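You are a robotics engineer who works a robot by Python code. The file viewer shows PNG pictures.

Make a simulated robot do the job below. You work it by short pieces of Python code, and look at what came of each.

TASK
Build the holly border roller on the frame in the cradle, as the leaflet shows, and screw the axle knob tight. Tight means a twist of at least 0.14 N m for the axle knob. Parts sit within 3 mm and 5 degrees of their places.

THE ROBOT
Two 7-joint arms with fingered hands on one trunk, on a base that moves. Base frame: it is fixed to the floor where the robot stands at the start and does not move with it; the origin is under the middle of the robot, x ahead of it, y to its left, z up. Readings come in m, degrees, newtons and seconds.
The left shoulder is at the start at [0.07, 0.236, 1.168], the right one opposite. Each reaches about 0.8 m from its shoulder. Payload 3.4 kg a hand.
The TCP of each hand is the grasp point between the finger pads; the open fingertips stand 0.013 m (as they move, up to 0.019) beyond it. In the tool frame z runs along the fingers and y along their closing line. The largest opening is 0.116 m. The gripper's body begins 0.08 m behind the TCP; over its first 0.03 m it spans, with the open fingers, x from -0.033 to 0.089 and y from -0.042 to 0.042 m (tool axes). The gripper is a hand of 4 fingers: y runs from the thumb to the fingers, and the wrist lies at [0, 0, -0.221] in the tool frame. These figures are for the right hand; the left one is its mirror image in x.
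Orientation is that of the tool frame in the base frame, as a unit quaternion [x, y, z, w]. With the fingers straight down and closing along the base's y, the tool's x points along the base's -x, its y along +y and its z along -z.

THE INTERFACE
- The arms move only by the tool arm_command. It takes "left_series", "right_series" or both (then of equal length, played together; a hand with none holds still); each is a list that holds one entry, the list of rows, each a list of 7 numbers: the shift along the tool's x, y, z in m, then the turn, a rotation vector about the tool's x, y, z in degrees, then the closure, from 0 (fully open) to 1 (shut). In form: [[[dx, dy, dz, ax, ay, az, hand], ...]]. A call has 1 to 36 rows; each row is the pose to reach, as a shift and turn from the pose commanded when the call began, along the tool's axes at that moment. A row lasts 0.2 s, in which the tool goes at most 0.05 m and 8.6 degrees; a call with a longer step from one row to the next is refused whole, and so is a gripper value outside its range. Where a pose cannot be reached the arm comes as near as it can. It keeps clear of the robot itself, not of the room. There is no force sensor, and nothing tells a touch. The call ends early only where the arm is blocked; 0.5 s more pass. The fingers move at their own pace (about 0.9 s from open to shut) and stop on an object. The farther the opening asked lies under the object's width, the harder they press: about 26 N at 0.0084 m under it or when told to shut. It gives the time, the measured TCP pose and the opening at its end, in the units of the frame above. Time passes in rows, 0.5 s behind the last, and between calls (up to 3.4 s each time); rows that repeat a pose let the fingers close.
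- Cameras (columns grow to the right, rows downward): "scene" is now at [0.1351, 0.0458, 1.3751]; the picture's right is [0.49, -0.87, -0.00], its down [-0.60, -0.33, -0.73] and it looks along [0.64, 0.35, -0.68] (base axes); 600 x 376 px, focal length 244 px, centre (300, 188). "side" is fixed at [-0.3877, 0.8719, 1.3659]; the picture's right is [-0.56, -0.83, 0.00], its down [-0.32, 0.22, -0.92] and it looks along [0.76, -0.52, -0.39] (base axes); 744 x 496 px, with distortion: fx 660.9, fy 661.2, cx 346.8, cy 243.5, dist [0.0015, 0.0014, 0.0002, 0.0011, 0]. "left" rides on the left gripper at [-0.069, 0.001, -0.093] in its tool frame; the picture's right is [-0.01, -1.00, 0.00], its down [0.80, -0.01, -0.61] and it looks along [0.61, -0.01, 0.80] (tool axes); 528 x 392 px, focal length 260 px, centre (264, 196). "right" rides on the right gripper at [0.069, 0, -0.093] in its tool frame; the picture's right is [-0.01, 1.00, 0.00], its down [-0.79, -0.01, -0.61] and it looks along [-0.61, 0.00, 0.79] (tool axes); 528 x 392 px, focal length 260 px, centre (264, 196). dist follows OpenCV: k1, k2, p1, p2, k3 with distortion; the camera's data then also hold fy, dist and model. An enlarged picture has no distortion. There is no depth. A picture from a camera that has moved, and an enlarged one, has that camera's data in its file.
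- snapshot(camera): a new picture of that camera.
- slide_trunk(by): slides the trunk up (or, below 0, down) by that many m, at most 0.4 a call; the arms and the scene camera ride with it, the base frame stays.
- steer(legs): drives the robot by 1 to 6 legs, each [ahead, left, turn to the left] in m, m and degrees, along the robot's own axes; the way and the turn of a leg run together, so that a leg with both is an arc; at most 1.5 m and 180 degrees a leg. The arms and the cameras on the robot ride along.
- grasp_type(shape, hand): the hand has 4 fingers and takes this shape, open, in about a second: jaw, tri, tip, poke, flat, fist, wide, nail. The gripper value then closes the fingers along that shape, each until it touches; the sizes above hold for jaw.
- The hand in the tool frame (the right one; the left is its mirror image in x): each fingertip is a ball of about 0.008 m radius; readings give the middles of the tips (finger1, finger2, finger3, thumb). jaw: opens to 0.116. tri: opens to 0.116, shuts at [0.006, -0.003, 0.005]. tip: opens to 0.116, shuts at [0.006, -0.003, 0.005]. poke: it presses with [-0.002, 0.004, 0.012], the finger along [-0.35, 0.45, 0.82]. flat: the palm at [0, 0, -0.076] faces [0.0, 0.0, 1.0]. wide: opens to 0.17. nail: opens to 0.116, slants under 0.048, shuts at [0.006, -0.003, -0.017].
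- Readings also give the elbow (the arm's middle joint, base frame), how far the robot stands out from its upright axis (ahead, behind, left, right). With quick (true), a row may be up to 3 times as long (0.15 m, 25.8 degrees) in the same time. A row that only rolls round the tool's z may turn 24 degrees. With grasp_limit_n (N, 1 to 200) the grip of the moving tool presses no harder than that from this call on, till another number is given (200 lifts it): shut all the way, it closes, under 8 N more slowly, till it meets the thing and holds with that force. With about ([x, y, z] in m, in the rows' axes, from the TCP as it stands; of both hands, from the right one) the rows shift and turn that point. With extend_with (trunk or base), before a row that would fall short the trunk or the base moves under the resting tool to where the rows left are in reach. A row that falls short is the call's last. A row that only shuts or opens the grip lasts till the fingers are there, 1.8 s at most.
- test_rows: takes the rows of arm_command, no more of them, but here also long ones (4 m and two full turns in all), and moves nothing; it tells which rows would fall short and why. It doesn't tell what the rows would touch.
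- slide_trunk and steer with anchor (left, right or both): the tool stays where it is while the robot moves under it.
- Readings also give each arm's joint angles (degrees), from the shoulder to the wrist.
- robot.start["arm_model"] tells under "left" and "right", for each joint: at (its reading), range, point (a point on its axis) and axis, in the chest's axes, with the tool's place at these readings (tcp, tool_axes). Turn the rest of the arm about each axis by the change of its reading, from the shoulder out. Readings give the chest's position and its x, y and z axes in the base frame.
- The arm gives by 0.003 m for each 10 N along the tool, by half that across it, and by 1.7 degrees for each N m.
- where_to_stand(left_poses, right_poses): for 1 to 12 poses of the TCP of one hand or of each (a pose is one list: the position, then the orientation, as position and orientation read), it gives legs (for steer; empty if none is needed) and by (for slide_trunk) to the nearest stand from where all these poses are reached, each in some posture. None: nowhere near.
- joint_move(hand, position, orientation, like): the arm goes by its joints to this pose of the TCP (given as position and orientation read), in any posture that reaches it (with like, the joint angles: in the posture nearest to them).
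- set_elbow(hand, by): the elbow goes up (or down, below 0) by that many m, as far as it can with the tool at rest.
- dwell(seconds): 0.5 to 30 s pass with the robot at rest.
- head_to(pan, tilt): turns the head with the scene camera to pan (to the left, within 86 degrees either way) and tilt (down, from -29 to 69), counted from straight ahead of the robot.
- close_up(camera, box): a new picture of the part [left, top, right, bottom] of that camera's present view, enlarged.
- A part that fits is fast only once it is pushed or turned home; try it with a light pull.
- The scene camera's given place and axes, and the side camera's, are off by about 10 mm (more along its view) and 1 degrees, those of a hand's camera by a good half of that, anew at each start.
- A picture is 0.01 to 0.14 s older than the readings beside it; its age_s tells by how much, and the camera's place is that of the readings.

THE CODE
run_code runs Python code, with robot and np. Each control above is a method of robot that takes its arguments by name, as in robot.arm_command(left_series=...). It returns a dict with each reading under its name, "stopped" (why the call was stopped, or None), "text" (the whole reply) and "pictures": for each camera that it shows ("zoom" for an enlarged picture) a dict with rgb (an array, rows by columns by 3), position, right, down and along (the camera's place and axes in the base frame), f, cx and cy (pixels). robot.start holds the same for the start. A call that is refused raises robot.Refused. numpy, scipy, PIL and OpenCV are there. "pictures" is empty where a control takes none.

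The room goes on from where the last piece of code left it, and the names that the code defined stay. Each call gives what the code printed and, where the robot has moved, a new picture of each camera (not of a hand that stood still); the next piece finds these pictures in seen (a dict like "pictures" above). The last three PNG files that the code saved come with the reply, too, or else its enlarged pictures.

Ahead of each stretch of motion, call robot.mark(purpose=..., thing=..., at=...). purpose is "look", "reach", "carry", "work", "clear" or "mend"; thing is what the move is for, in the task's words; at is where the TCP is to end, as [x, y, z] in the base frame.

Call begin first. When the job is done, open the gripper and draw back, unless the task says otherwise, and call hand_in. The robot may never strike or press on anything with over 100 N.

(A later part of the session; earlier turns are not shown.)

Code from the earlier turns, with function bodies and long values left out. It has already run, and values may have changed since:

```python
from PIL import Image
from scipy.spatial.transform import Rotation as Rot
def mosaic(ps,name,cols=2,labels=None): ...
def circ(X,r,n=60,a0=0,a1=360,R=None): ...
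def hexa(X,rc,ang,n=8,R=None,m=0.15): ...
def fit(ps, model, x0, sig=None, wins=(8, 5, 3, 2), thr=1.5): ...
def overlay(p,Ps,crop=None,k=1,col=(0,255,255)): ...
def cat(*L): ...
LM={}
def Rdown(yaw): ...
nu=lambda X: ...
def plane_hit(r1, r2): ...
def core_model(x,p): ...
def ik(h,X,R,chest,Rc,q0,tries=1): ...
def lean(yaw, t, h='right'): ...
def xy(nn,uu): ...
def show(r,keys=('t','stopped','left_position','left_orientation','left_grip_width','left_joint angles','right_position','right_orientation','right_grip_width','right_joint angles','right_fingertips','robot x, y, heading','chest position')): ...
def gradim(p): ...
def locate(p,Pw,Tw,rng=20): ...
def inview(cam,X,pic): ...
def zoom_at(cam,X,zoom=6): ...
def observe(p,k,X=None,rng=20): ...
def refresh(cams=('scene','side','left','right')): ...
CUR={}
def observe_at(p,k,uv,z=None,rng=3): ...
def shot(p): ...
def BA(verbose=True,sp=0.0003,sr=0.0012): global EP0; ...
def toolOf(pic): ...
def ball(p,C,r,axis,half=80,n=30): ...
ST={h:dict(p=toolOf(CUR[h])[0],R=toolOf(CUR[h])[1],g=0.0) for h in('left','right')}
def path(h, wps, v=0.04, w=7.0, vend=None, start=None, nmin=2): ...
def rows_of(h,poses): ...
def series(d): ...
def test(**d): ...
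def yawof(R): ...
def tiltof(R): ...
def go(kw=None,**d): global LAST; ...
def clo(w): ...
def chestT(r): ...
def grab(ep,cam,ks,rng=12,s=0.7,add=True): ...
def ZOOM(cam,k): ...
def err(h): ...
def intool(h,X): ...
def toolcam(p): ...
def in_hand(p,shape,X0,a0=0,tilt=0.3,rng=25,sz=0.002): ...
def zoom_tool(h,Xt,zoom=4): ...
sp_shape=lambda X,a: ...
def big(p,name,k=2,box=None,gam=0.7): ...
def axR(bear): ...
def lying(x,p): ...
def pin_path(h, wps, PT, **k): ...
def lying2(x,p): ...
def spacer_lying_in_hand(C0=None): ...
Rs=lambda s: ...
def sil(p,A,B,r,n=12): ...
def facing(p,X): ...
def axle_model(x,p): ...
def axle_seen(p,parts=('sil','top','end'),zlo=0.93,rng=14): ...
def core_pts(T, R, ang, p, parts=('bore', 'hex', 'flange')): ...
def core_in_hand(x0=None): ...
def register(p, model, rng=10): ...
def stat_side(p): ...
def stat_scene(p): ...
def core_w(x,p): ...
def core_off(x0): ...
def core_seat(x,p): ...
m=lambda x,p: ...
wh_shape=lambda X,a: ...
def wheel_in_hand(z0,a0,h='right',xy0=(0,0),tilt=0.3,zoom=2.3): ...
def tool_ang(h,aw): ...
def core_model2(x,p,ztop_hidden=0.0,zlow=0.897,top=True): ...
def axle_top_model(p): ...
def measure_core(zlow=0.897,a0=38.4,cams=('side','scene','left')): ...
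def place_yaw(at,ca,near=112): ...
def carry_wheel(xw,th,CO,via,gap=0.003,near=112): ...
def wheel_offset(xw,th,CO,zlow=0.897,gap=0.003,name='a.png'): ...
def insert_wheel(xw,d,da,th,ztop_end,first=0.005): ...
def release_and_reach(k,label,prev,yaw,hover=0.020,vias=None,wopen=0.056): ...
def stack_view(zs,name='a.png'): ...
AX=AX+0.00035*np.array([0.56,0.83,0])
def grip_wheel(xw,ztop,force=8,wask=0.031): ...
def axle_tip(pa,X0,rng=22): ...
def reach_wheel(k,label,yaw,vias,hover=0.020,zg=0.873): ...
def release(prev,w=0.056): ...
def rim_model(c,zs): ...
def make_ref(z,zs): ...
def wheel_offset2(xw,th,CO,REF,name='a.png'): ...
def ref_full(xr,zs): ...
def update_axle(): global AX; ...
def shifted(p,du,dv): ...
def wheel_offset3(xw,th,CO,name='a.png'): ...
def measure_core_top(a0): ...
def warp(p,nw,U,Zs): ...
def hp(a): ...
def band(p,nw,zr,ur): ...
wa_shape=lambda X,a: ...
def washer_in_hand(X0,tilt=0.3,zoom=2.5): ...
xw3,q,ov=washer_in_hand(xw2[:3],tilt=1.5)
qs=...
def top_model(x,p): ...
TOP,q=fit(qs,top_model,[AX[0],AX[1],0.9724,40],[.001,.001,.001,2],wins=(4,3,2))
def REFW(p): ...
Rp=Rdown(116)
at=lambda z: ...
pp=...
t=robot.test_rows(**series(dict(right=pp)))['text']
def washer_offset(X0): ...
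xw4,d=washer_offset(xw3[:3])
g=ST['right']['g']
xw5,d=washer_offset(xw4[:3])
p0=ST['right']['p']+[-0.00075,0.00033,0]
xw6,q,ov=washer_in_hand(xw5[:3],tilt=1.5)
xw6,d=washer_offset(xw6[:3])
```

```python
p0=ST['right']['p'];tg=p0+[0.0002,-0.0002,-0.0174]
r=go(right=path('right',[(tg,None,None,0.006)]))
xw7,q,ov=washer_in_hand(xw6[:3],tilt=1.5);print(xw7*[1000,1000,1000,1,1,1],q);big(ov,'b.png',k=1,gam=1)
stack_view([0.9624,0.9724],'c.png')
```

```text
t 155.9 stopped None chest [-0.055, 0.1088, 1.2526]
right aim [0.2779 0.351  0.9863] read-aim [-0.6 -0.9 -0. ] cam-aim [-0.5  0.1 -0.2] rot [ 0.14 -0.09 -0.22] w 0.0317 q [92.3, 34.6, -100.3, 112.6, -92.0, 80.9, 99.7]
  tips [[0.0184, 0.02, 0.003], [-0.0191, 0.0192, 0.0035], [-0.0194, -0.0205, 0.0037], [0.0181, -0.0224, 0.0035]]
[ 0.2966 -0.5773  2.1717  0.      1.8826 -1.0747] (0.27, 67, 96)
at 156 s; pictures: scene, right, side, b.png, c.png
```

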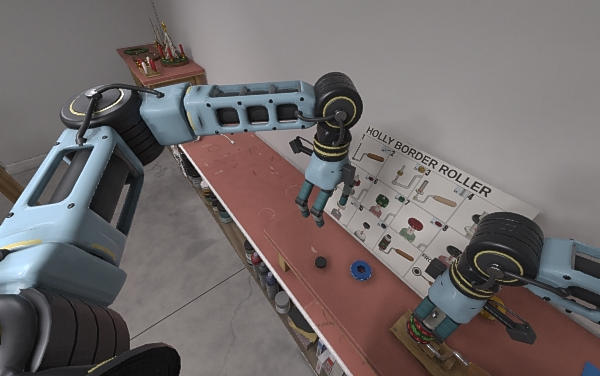

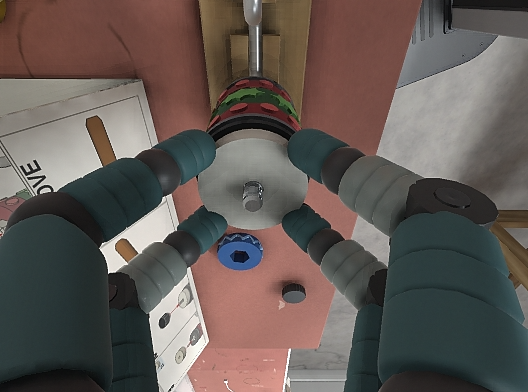

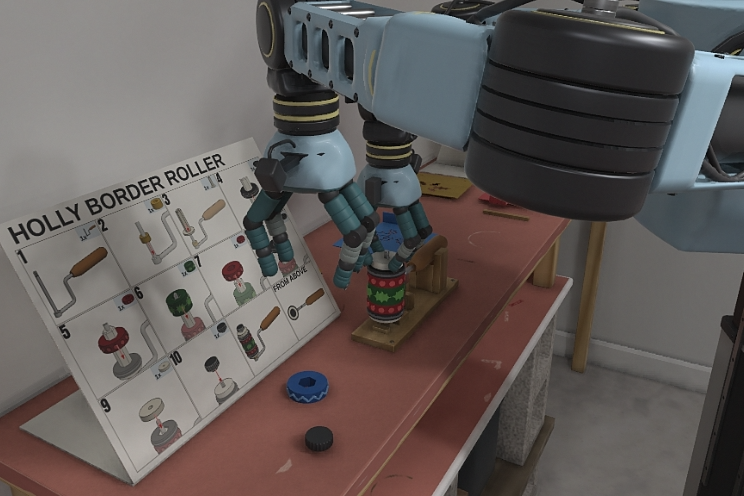

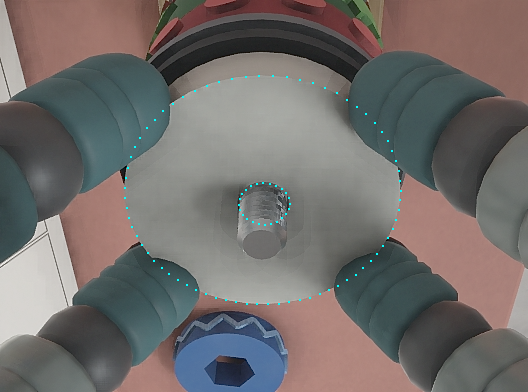

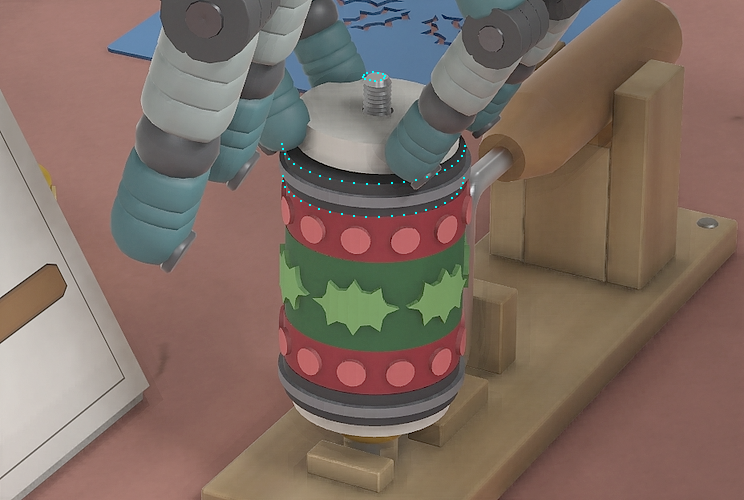

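```python
ps_=zoom_at('side',AX-[0,0,0.015],zoom=6);big(ps_,'a.png',k=3,box=(220,120,540,360))
refresh(('left',));pl_=zoom_at('left',AX-[0,0,0.015],zoom=6);big(pl_,'b.png',k=2)
```

```text
at 156 s; pictures: a.png, b.png
```

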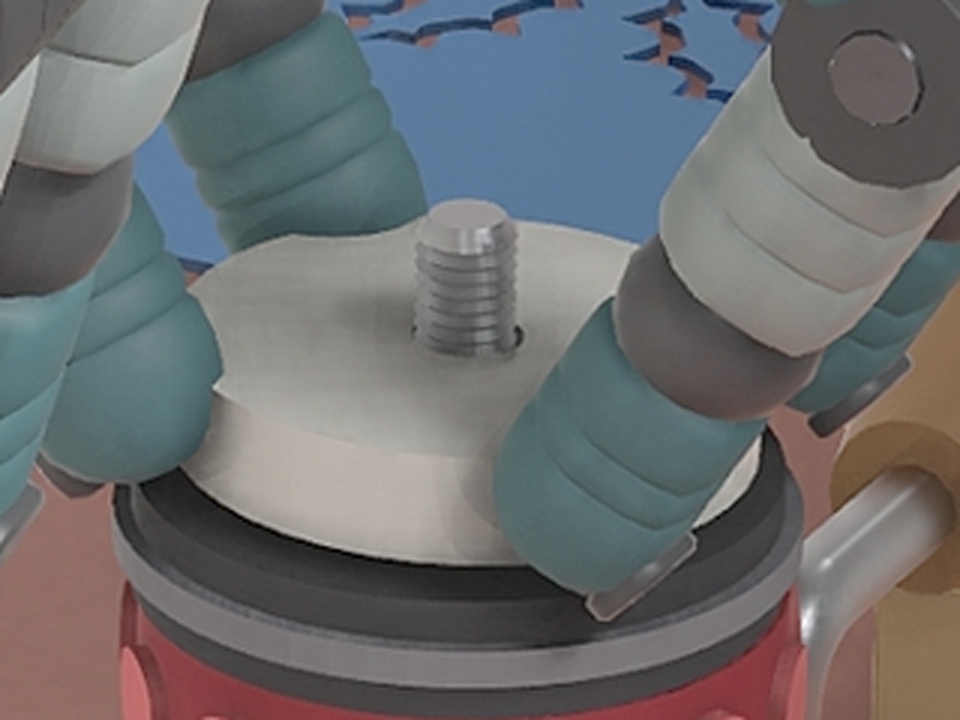

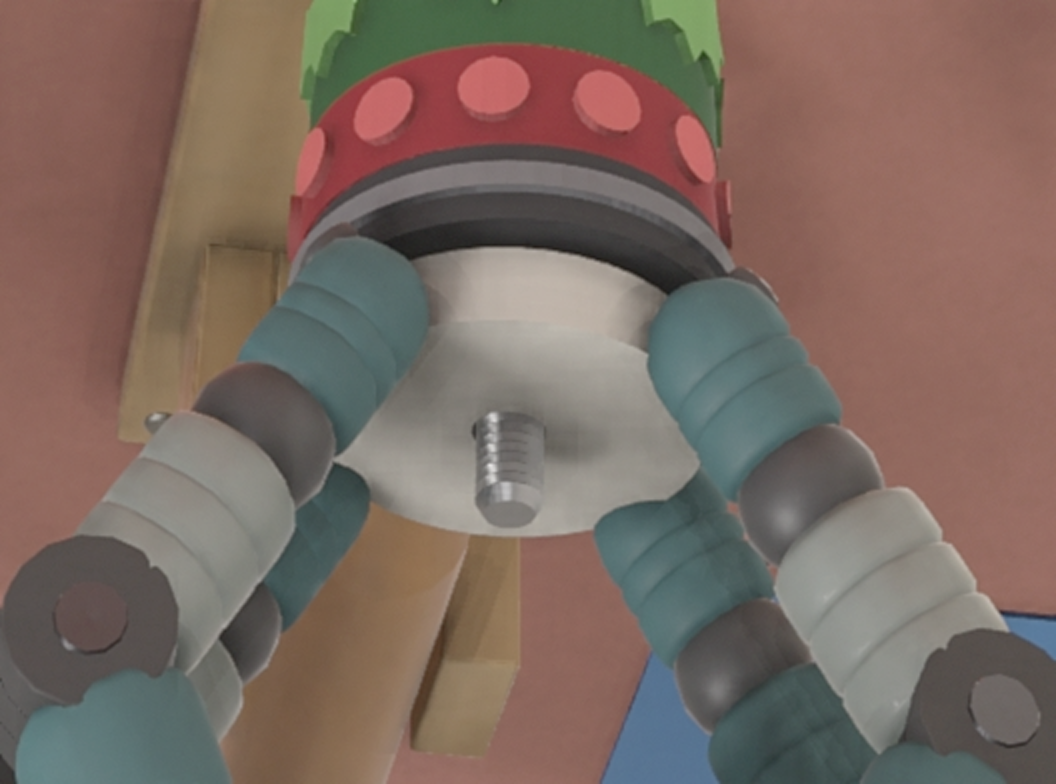

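```python
release('washer',w=0.046)
def washer_seat(name='a.png'):
    refresh(('left',))
    ps_=zoom_at('side',AX-[0,0,0.015],zoom=6)
    def m(y,p_):
        R=Rot.from_rotvec(np.radians([y[3],y[4],0])).as_matrix();X=y[:3];a0=facing(p_,X)
        return cat(circ(X,0.023,60,R=R),circ(X-R[:,2]*0.009,0.023,20,a0-55,a0+55,R=R))
    y,q=fit([ps_],m,[AX[0],AX[1],0.9816,0,0],[.0005,.0005,.002,1.5,1.5],wins=(6,4,3,2));print('washer',y,q)
    o=overlay(ps_,np.vstack([m(np.array([AX[0],AX[1],0.9814,0,0]),ps_)[0],circ(AX,0.003,12)[0]]),k=3)['rgb'][360:1080,660:1620];Image.fromarray(o).save(name)
washer_seat()
xw8,q,ov=washer_in_hand(xw6[:3],tilt=1.5);print(xw8*[1000,1000,1000,1,1,1],q)
```

```text
t 157.1 stopped None chest [-0.0548, 0.1089, 1.2527]
right aim [0.2779 0.351  0.9863] read-aim [ 1.4 -0.7 -0.8] cam-aim [ 0.1  0.5 -1.9] rot [ 0.08 -0.1  -0.16] w 0.0456 q [92.3, 34.6, -100.3, 112.4, -92.0, 80.9, 99.6]
  tips [[0.0191, 0.0301, 0.0032], [-0.0195, 0.0314, 0.0049], [-0.0193, -0.0305, 0.0054], [0.019, -0.0309, 0.0055]]
washer [ 0.2787  0.3516  0.9815  0.0212 -0.0754] (0.03, 57, 80)
[ 0.2003 -1.0184  3.3293  0.     -0.052  -0.1092] (0.24, 89, 96)
at 157 s; pictures: scene, right, side, a.png
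```

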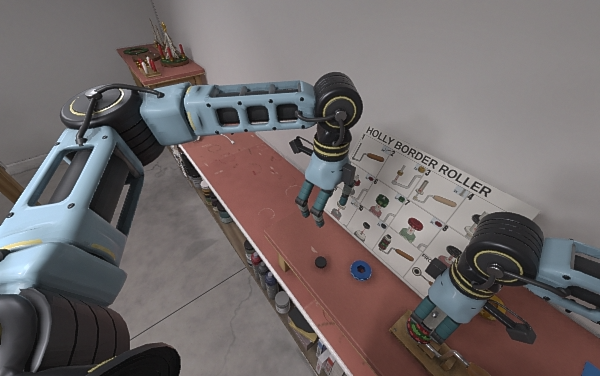

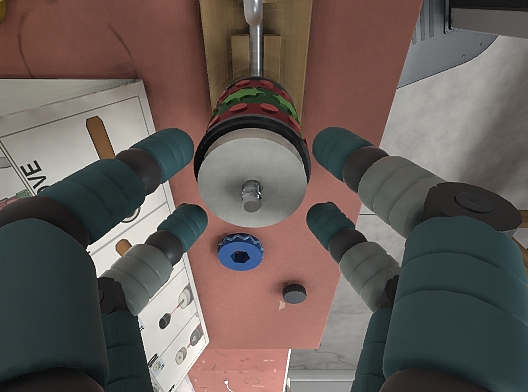

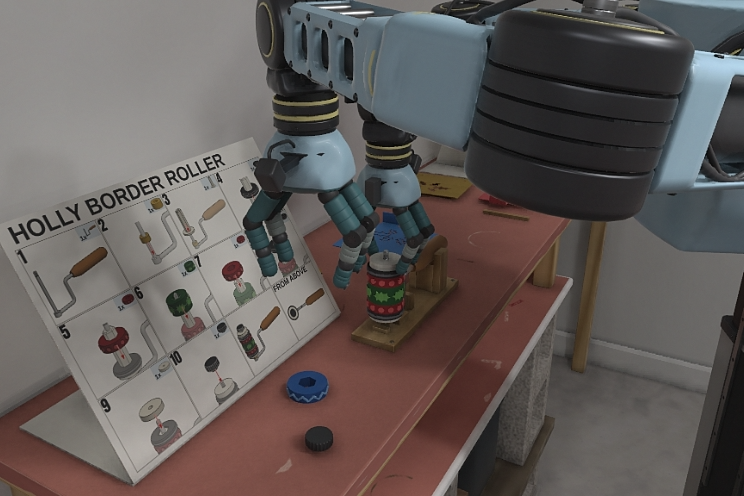

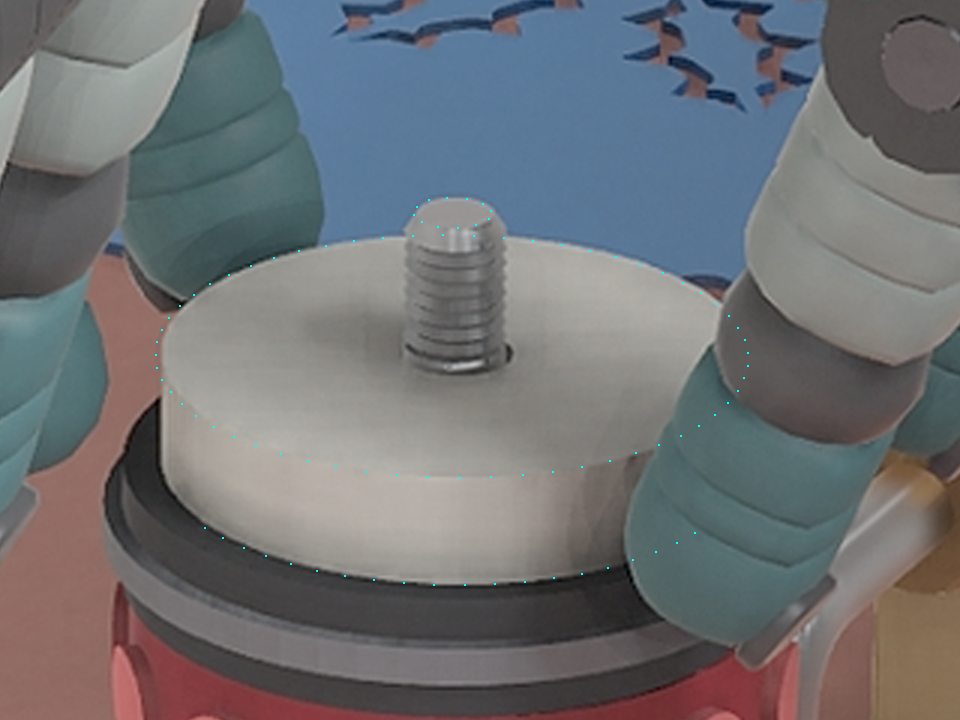

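```python
KN=LM['knob'].copy();p0=ST['right']['p']
ppr=path('right',[(p0+[0,0,0.032],None,None,0.02),(np.array([*xy(0.405,0.11),1.055]),None,clo(0.06)),(np.array([*xy(0.42,-0.01),1.075]),Rdown(118),clo(0.07))],v=0.03)
RK=Rdown(205);tg=KN+[0,0,0.022]-err('left')*[1,1,0]*0.5
ppl=path('left',[(tg+[0,0,0.07],Rdown(190),clo(0.036)),(tg,RK,clo(0.030),0.018)],v=0.02,w=7)
robot.mark(purpose='reach',thing='axle knob',at=[float(KN[0]),float(KN[1]),0.874])
t=robot.test_rows(**series(dict(right=ppr,left=ppl)))['text'];print(len(ppr),len(ppl),t[:300]);assert t.startswith('every row')
r=go(right=ppr,left=ppl)
print([l for l in r['text'].split('\n') if 'allow' in l])
kn_shape=lambda X,a:circ(X,0.015,60)
X0=intool('left',KN);p=zoom_tool('left',X0,zoom=4.5)
xk,q,ov=in_hand(p,kn_shape,X0,0,tilt=0.2,rng=16,sz=0.0004);print(X0,xk*[1000,1000,1000,1,1,1],q);big(ov,'a.png',k=2,gam=0.8)
ps_=zoom_at('side',KN,zoom=6);big(ps_,'b.png',k=1.5)
```

```text
11 15 every row is in reach
left fingertips at the last pose, as now bent (base frame): [[0.127, 0.518, 0.894], [0.162, 0.534, 0.894], [0.129, 0.603, 0.894], [0.095, 0.587, 0.895]]
right fingertips at the last pose, as now bent (base frame): [[0.369, 0.134, 1.071], [0.35, 0.167, 1.07], [0.405, 0.196, 1.07
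t 161.0 stopped None chest [-0.0531, 0.1072, 1.2546]
right aim [0.3865 0.1648 1.075 ] read-aim [ 1.8 -1.5 -1.3] cam-aim [ 1.6  0.1 -1.3] rot [ 0.04  0.04 -0.17] w 0.0692 q [99.9, 83.7, -91.0, 134.3, -83.1, 95.4, 70.7]
  tips [[0.0188, 0.0419, 0.0037], [-0.019, 0.0428, 0.005], [-0.019, -0.0425, 0.0056], [0.019, -0.0434, 0.0054]]
left aim [0.1286 0.5623 0.8974] read-aim [-0.3 -0.7 -0.3] cam-aim [-1.2 -0.6  0.3] rot [-0.1   0.09 -0.07] w 0.0316 q [83.2, 43.1, -105.0, 99.9, -98.7, 71.5, 126.2]
  tips [[-0.0189, 0.0225, 0.0052], [0.0194, 0.0226, 0.0039], [0.0193, -0.0225, 0.0044], [-0.0184, -0.0235, 0.0042]]
["left joints allow a turn about the tool's z of: [290.0, -40.0]", "right joints allow a turn about the tool's z of: [100.0, -240.0]"]
[ 0.0004 -0.0003  0.0223] [-0.0612  0.1915 22.3652 -0.      0.085  -0.021 ] (0.23, 56, 60)
at 161 s; pictures: scene, right, left, side, a.png, b.png
```

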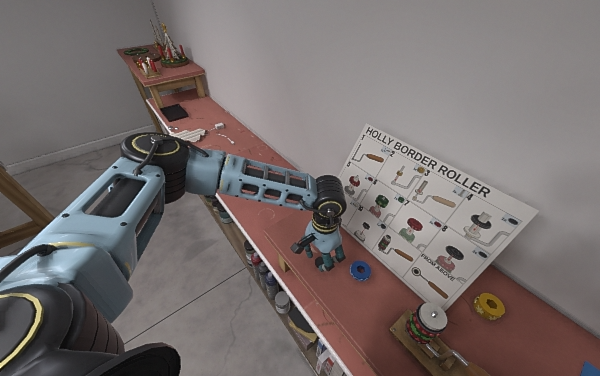

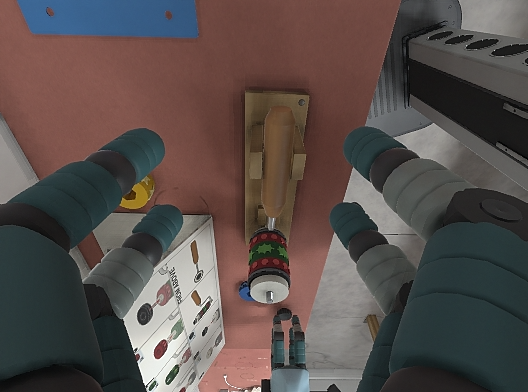

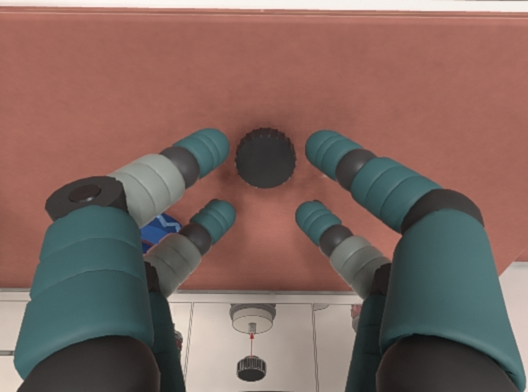

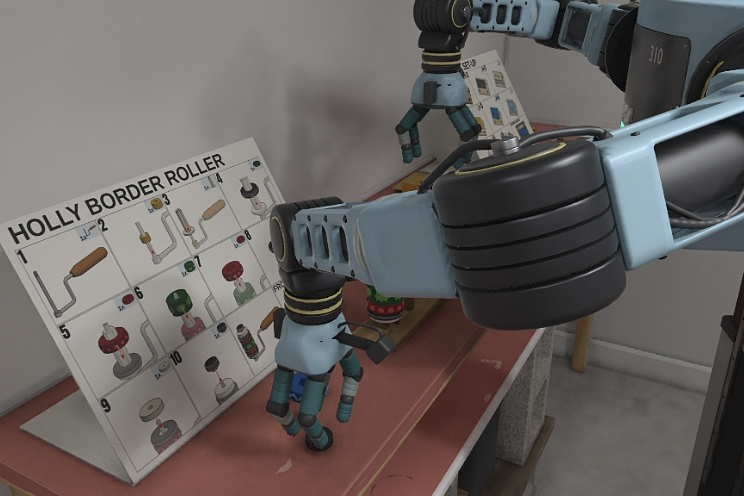

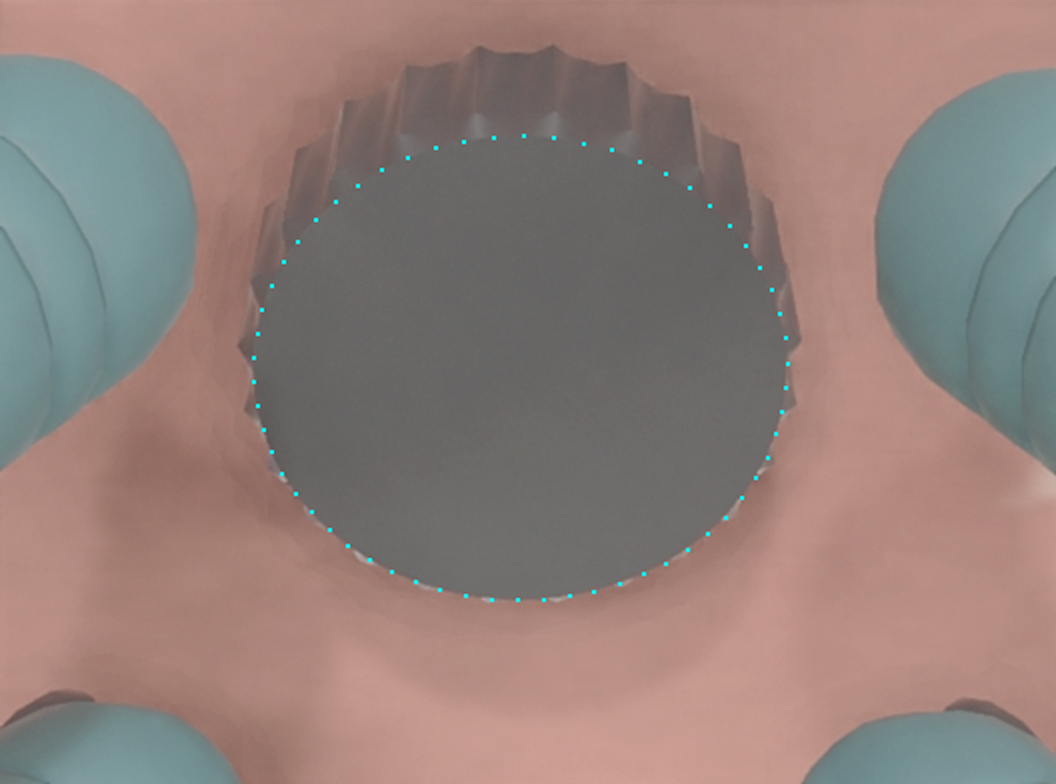

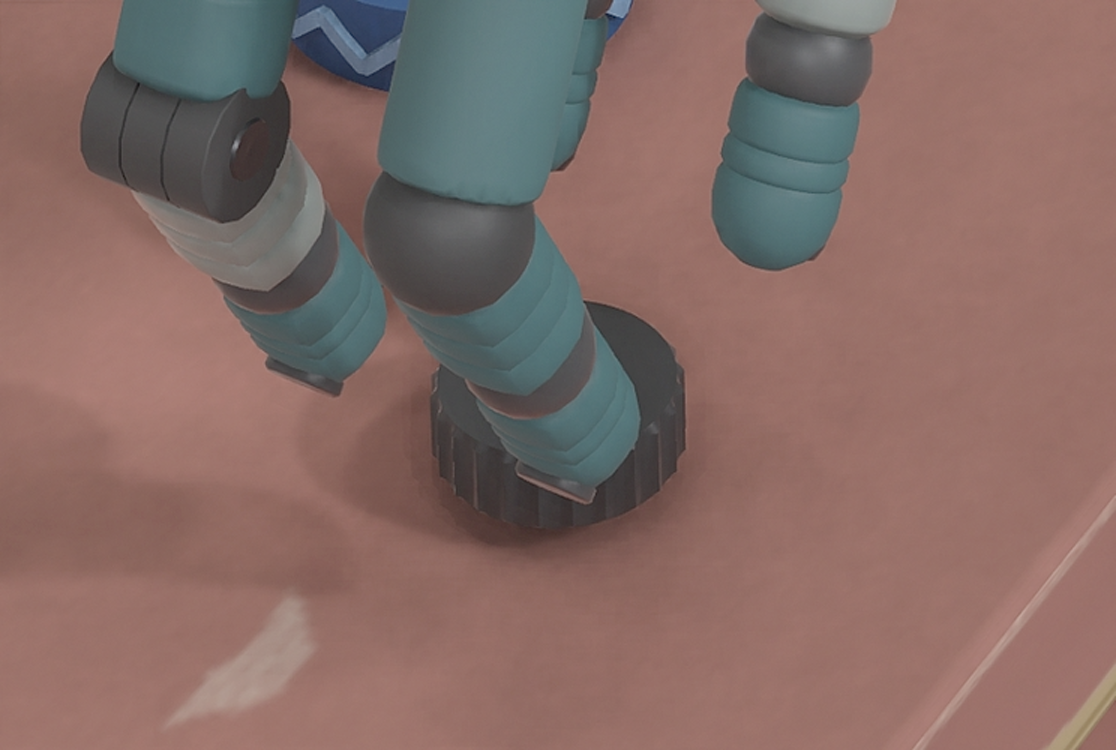

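```python
tg=ST['left']['p']+RK@np.array([xk[0],xk[1]+0.0002,xk[2]+0.0013])
pp=path('left',[(tg,None,None,0.008)])
r=go(kw=dict(grasp_limit_n=7),left=pp+[(tg,RK,clo(0.018)),(tg,RK,1.0)])
def knob_in_hand(X0,tilt=1.5,sz=0.0015):
    p=zoom_tool('left',X0,zoom=3.2);return in_hand(p,kn_shape,X0,0,tilt=tilt,rng=16,sz=sz)
xk2,q,ov=knob_in_hand([0,0,-0.0013]);print(xk2*[1000,1000,1000,1,1,1],q);big(ov,'a.png',k=2,gam=0.8)
```

```text
t 164.2 stopped None chest [-0.0532, 0.1071, 1.2547]
left aim [0.1287 0.5619 0.8737] read-aim [-1.  -0.7  2. ] cam-aim [-1.   0.6  1.1] rot [-0.26  0.04 -0.18] w 0.0009 q [80.6, 41.8, -105.9, 97.6, -100.5, 69.2, 126.0]
  tips [[-0.0188, 0.0146, 0.0053], [0.019, 0.0111, 0.0056], [0.0186, -0.0142, 0.0049], [-0.0196, -0.0091, 0.0057]]
[ 0.0829  0.5615 -0.5013 -0.      0.1658  0.1416] (0.25, 50, 60)
at 164 s; pictures: scene, left, side, a.png
```

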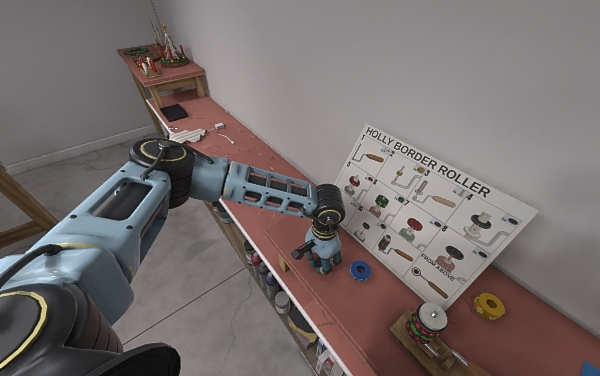

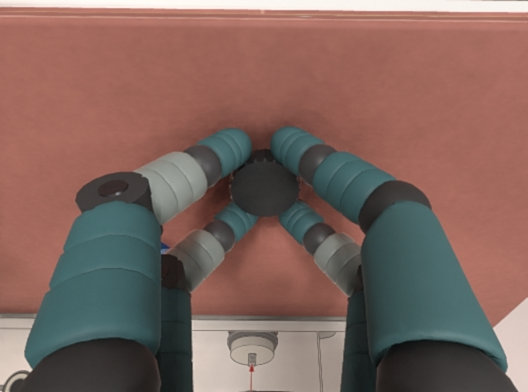

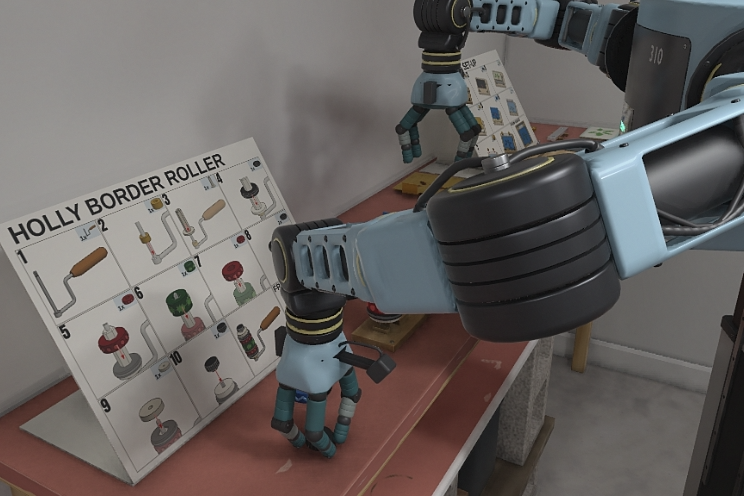

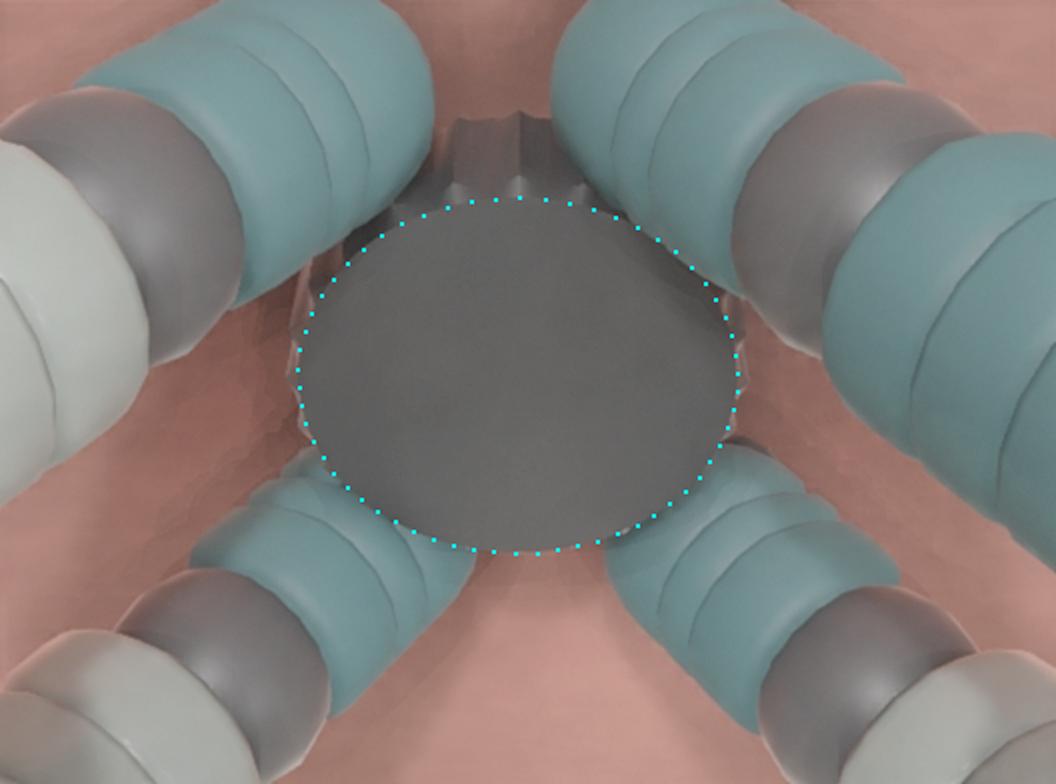

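```python
robot.mark(purpose='carry',thing='axle knob',at=[AX[0],AX[1],1.008])
r=go(left=[(tg+[0,0,dz],RK,1.0) for dz in(0.004,0.011,0.019)])
xk3,q,ov=knob_in_hand(xk2[:3]);print(xk3*[1000,1000,1000,1,1,1],q);big(ov,'a.png',k=2,gam=0.8)
ps_=zoom_at('side',KN+[0,0,0.01],zoom=6);big(ps_,'b.png',k=1.5)
```

```text
t 165.3 stopped None chest [-0.0531, 0.1072, 1.2546]
left aim [0.1287 0.5619 0.8927] read-aim [ 1.  -0.7  0.5] cam-aim [-0.5 -0.2 -0.7] rot [-0.29 -0.03 -0.12] w 0.0011 q [82.2, 42.6, -104.8, 99.3, -99.4, 71.1, 126.2]
  tips [[-0.0186, 0.0124, 0.004], [0.0195, 0.0097, 0.005], [0.0192, -0.0098, 0.0038], [-0.0201, -0.0064, 0.0051]]
[ 0.0041  0.6788 -1.2491  0.      1.1947 -0.4911] (0.25, 44, 60)
at 165 s; pictures: scene, left, side, a.png, b.png
```

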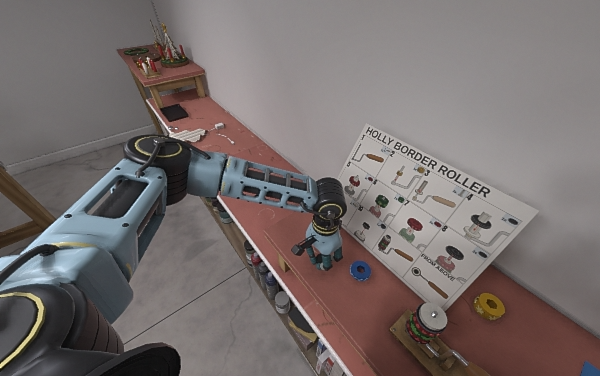

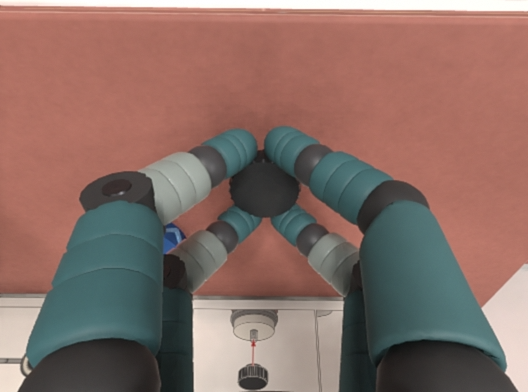

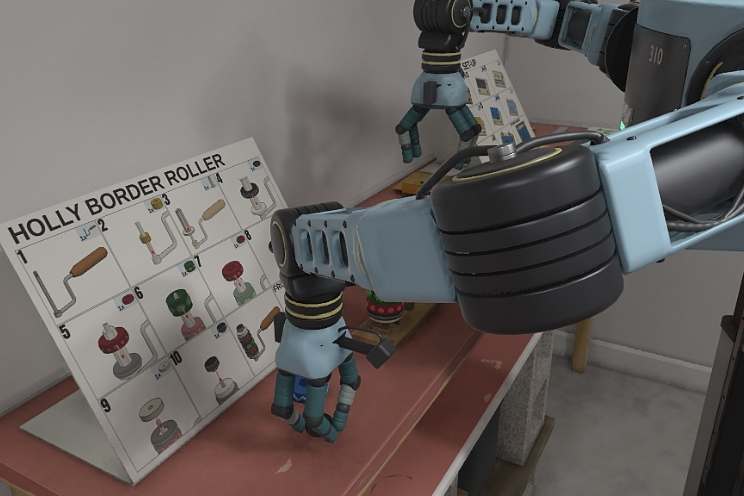

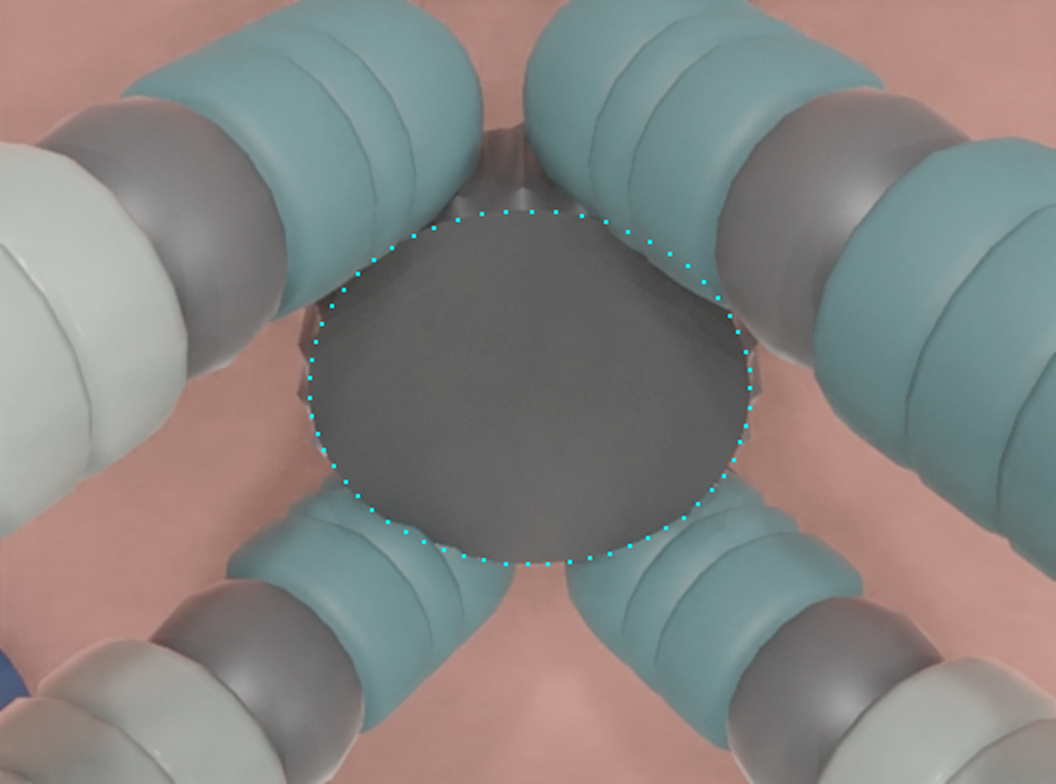

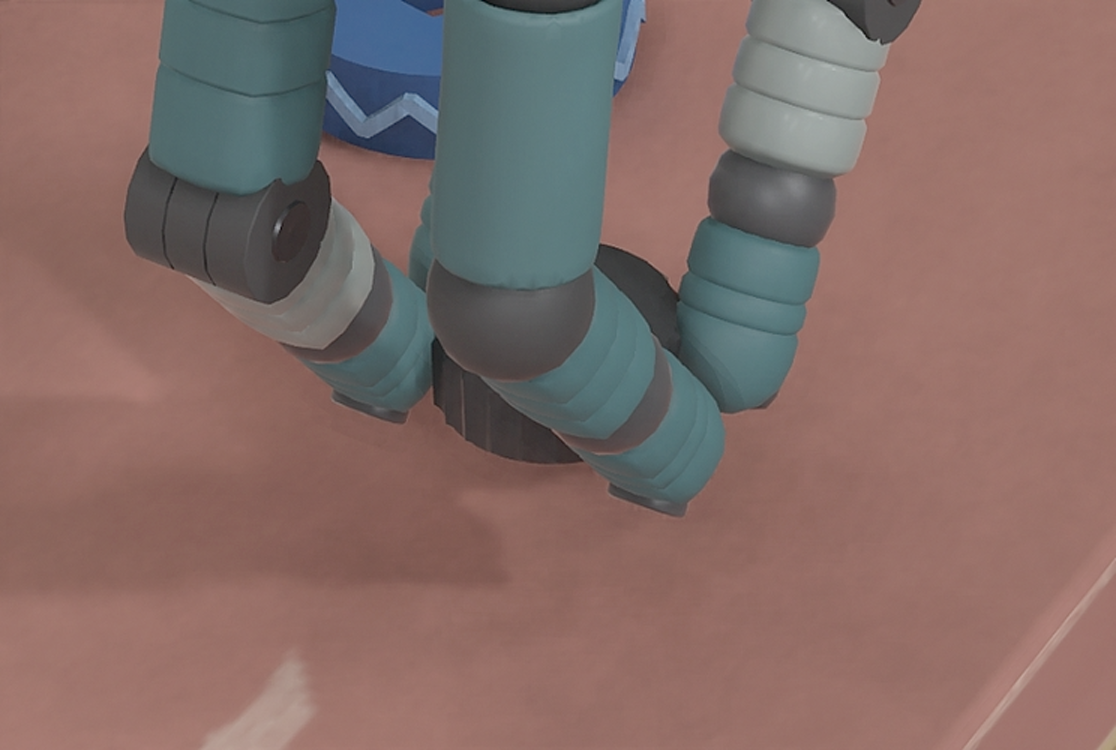

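```python
refresh()
def wash_model(x,p):
    T=x[:3];a0=facing(p,T);return cat(circ(T,0.023,60),circ(T-[0,0,0.009],0.023,20,a0-60,a0+60))
qs=[register(zoom_at(c,np.array([AX[0],AX[1],0.98]),zoom=6 if c=='scene' else 4.5),axle_top_model,rng=8) for c in('scene','right')]
WS,q=fit(qs,wash_model,[0.2787,0.3516,0.9815],[.0005,.0005,.0005],wins=(4,3,2));print(WS,q)
HK=0.0157;RS=Rdown(214);p0=ST['left']['p']
at=lambda zb:np.array([AX[0],AX[1],zb+HK])-RS@xk3[:3]
pp=path('left',[(p0+[0.01,-0.02,0.08],Rdown(207),None),(at(1.025)+[-0.04,0.055,0],Rdown(212),None),(at(1.008),RS,None,0.016),(at(AX[2]+0.004),RS,None,0.008)],v=0.03)
t=robot.test_rows(**series(dict(left=pp)))['text'];print(len(pp),t[:200]);assert t.startswith('every row')
r=go(left=pp);print([l for l in r['text'].split('\n') if 'allow' in l])
xk4,q,ov=knob_in_hand(xk3[:3]);print(xk4*[1000,1000,1000,1,1,1],q)
refresh(('right',))
KP={c:zoom_at(c,AX+[0,0,0.002],zoom=z) for c,z in(('side',6),('scene',6),('right',5),('left',2.5))}
mosaic([{'rgb':(255*(p['rgb']/255.)**0.7).astype(np.uint8)} for p in KP.values()],'a.png',2)
```

```text
reg scene 2.77 3.51 31 40
reg right 2.32 4.64 27 40
[0.2792 0.3517 0.9812] (0.24, 153, 160)
17 every row is in reach
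left fingertips at the last pose, as now bent (base frame): [[0.269, 0.331, 1.009], [0.299, 0.354, 1.008], [0.289, 0.37, 1.009], [0.258, 0.346, 1.008]]
t 169.3 stopped None chest [-0.0534, 0.1068, 1.2532]
left aim [0.2787 0.3525 1.0118] read-aim [-0.5 -1.1  2.6] cam-aim [-1.2 -0.9  2.5] rot [-0.27  0.07 -0.05] w 0.0009 q [92.6, 2.1, -95.6, 86.3, -87.0, 84.6, 160.3]
  tips [[-0.0192, 0.0112, 0.0038], [0.019, 0.0088, 0.0051], [0.0192, -0.0098, 0.0038], [-0.0204, -0.0065, 0.0052]]
["left joints allow a turn about the tool's z of: [330.0, -10.0]"]
[ 0.1369  0.2088 -1.3921  0.      0.3644 -0.2467] (0.26, 44, 60)
at 169 s; pictures: scene, left, side, a.png
```

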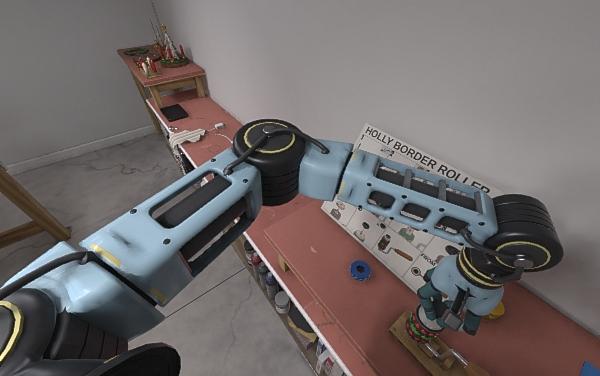

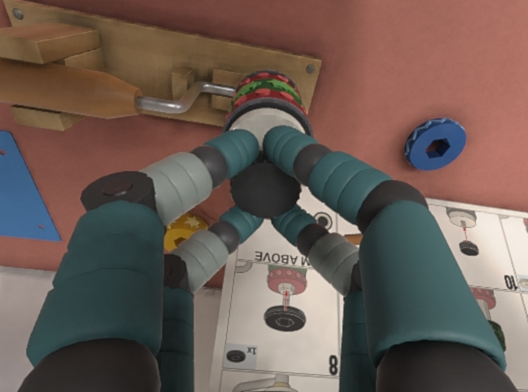

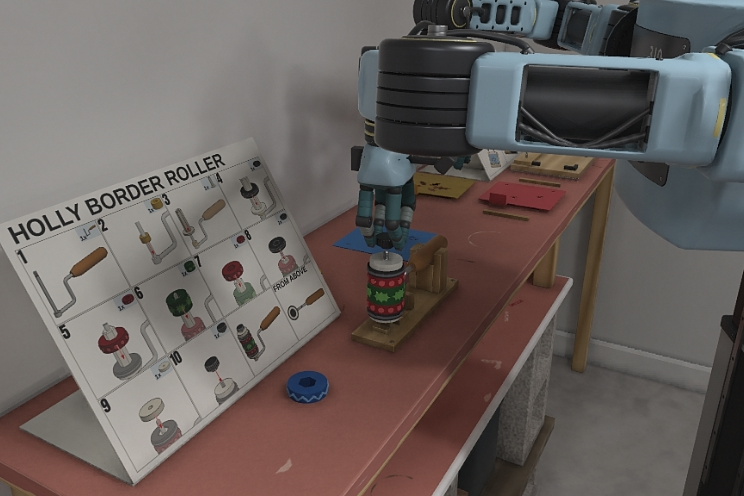

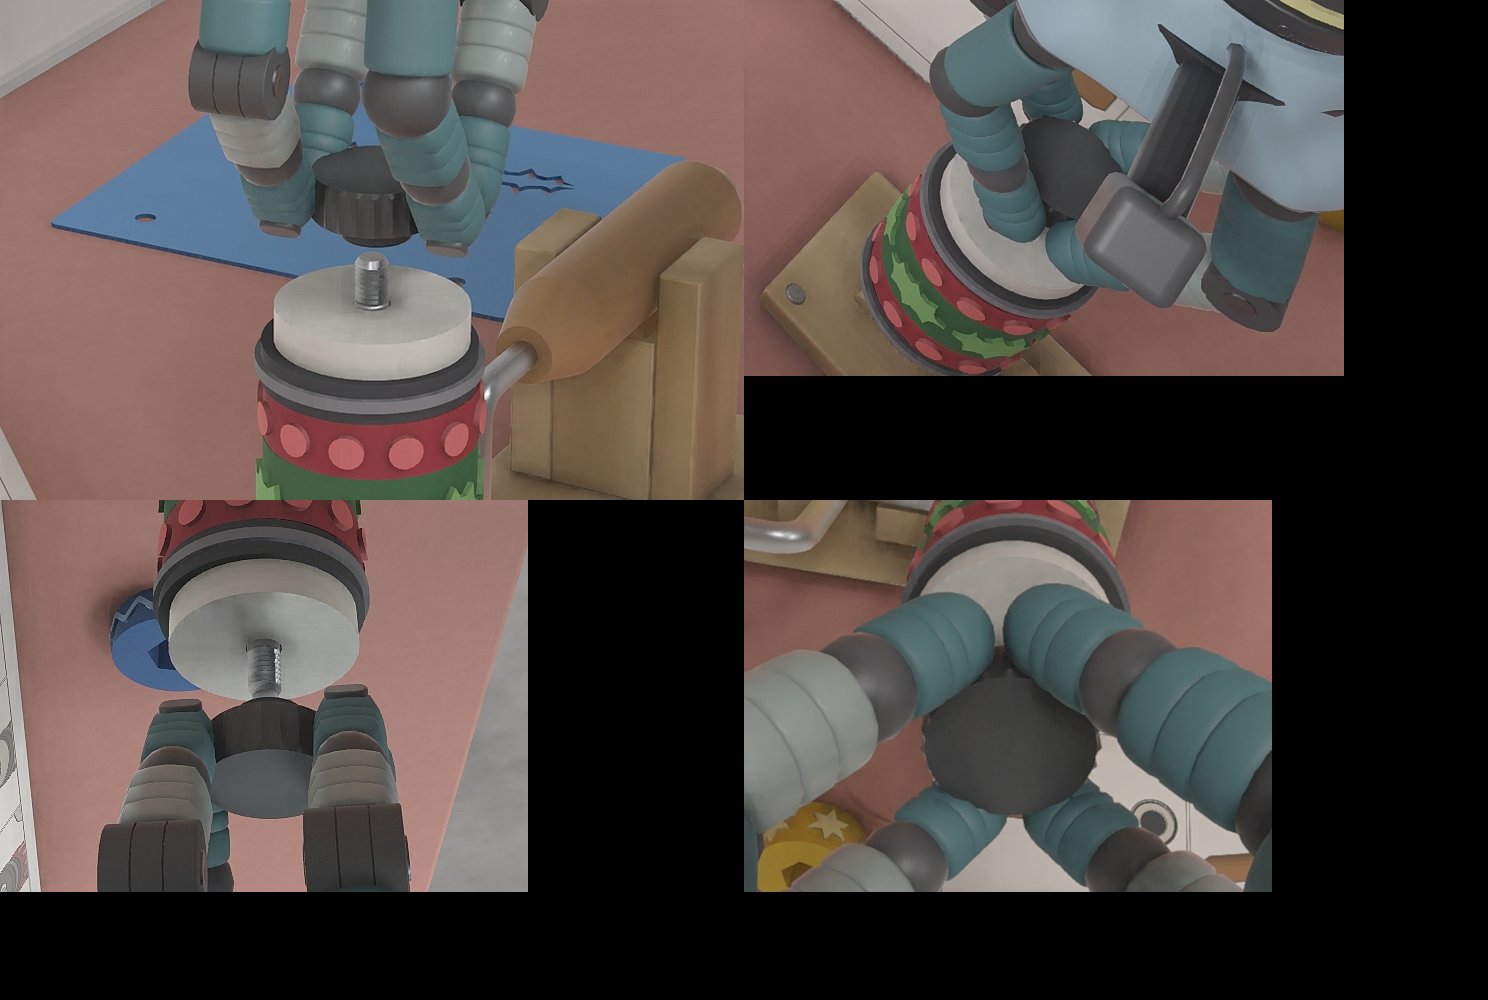

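```python
def stack_ref(p):
    T=WS;a0=facing(p,T);L=[circ(T,0.023,50,a0-120,a0+120),circ(T-[0,0,0.009],0.023,24,a0-65,a0+65)]
    if p['cam'] in('side','right'): L.append(sil(p,AX-[0,0,0.003],AX-[0,0,0.010],0.0039,8))
    if p['cam']=='left': L=[circ(T,0.023,24,a0-55,a0+55),circ(T-[0,0,0.009],0.023,24,a0-55,a0+55),circ(TOP[:3],0.0256,24,a0-60,a0+60)]
    return cat(*L)
KG=dict(body=0.0115,hub=0.016,rh=0.008)
def knob_model(x,p,G=None):
    G=G or KG;R=Rot.from_rotvec(np.radians([x[3],x[4],0])).as_matrix();X=x[:3];a0=facing(p,X);L=[circ(X,0.015,60,R=R)]
    if p['cam'] in('side','right'): L+=[circ(X-R[:,2]*G['body'],0.0152,20,a0-50,a0+50,R=R),circ(X-R[:,2]*G['hub'],G['rh'],14,a0-65,a0+65,R=R)]
    return cat(*L)
def knob_pose(x0,cams=('side','scene','right','left'),geom=False,name='a.png',wins=(7,4,3,2)):
    refresh(('right',));zz=dict(side=6,scene=6,right=5,left=2.5)
    qs=[register(zoom_at(c,AX+[0,0,0.002],zoom=zz[c]),stack_ref,rng=6 if c!='side' else 3) for c in cams]
    if geom:
        x,q=fit(qs,lambda x,p:knob_model(x,p,dict(body=x[5],hub=x[6],rh=x[7])),[*x0,0.0115,0.016,0.008],[.002,.002,.002,1.5,1.5,.001,.001,.001],wins=wins);KG.update(body=x[5],hub=x[6],rh=x[7]);print(KG);x=x[:5]
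    else: x,q=fit(qs,knob_model,x0,[.002,.002,.002,1.5,1.5],wins=wins)
    R=Rot.from_rotvec(np.radians([x[3],x[4],0])).as_matrix();B=x[:3]-R[:,2]*KG['hub']
    print('knob',x,q,'hub to axle tip',((AX-B)*1000).round(2),'hub over washer',round((B[2]-WS[2])*1000,2))
    mosaic([overlay(p,np.vstack([knob_model(x,p)[0],stack_ref(p)[0]]),crop=260,k=2 if p['cam']!='left' else 1.3) for p in qs],name,2)
    return x,AX-B
pt,Rt=toolOf(CUR['left']);K0=pt+Rt@xk4[:3];print(K0)
xK,d=knob_pose([*K0,0,0],geom=True)
```

```text
[0.2777 0.3515 1.0158]
reg side 1.52 -0.67 73 90
reg scene 2.88 3.9 54 74
reg right 2.03 5.53 78 90
reg left 4.81 -2.72 53 72
{'body': np.float64(0.010942918194860162), 'hub': np.float64(0.016086309845541095), 'rh': np.float64(0.008238881428615105)}
knob [ 0.2789  0.351   1.0149 -0.3543  0.6799] (0.42, 180, 308) hub to axle tip [ 0.33  1.02 -5.49] hub over washer 17.69
at 169 s; pictures: a.png
```

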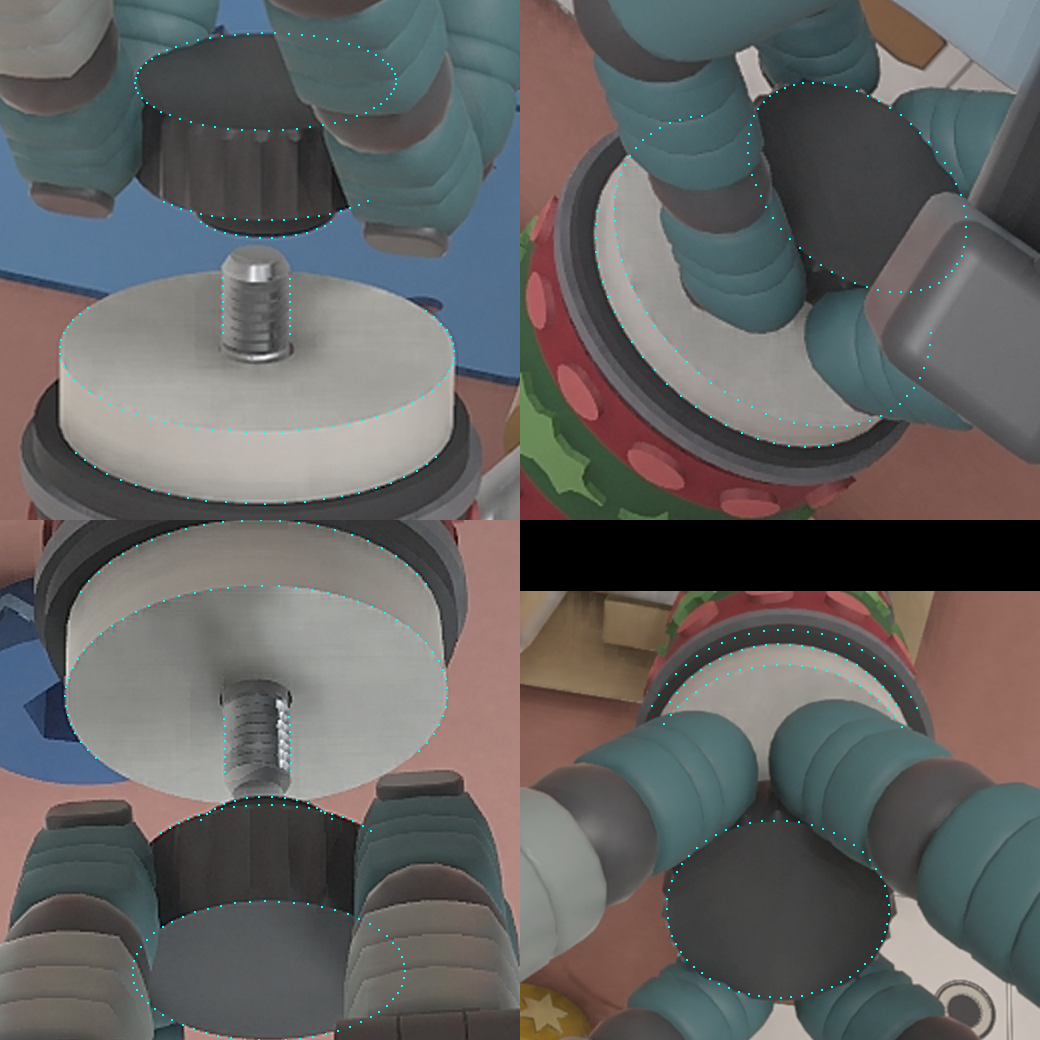

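```python
p0=ST['left']['p'];tg=p0+[0.00035,0.00095,-0.0043]
r=go(left=[(p0+[0.0003,0.0008,-0.002],RS,1.0),(tg,RS,1.0)])
xK,d=knob_pose([AX[0],AX[1],xK[2]-0.0043,0,0])
```

```text
t 170.0 stopped None chest [-0.0534, 0.1068, 1.2532]
left aim [0.279  0.3535 1.0075] read-aim [-0.2 -2.1  2. ] cam-aim [-0.6 -0.9  2.4] rot [-0.25  0.04  0.  ] w 0.0009 q [92.2, 2.2, -96.0, 86.3, -87.4, 84.2, 160.2]
  tips [[-0.0192, 0.0112, 0.0038], [0.019, 0.0088, 0.0051], [0.0192, -0.0098, 0.0038], [-0.0204, -0.0065, 0.0052]]
reg side 1.6 -0.73 79 90
reg scene 2.86 4.2 54 74
reg right 2.22 5.56 79 90
reg left 0.74 2.3 45 72
knob [ 0.2784  0.3522  1.0109 -0.1435  0.524 ] (0.48, 203, 308) hub to axle tip [ 0.75 -0.17 -1.41] hub over washer 13.6
at 170 s; pictures: scene, left, side, a.png
```

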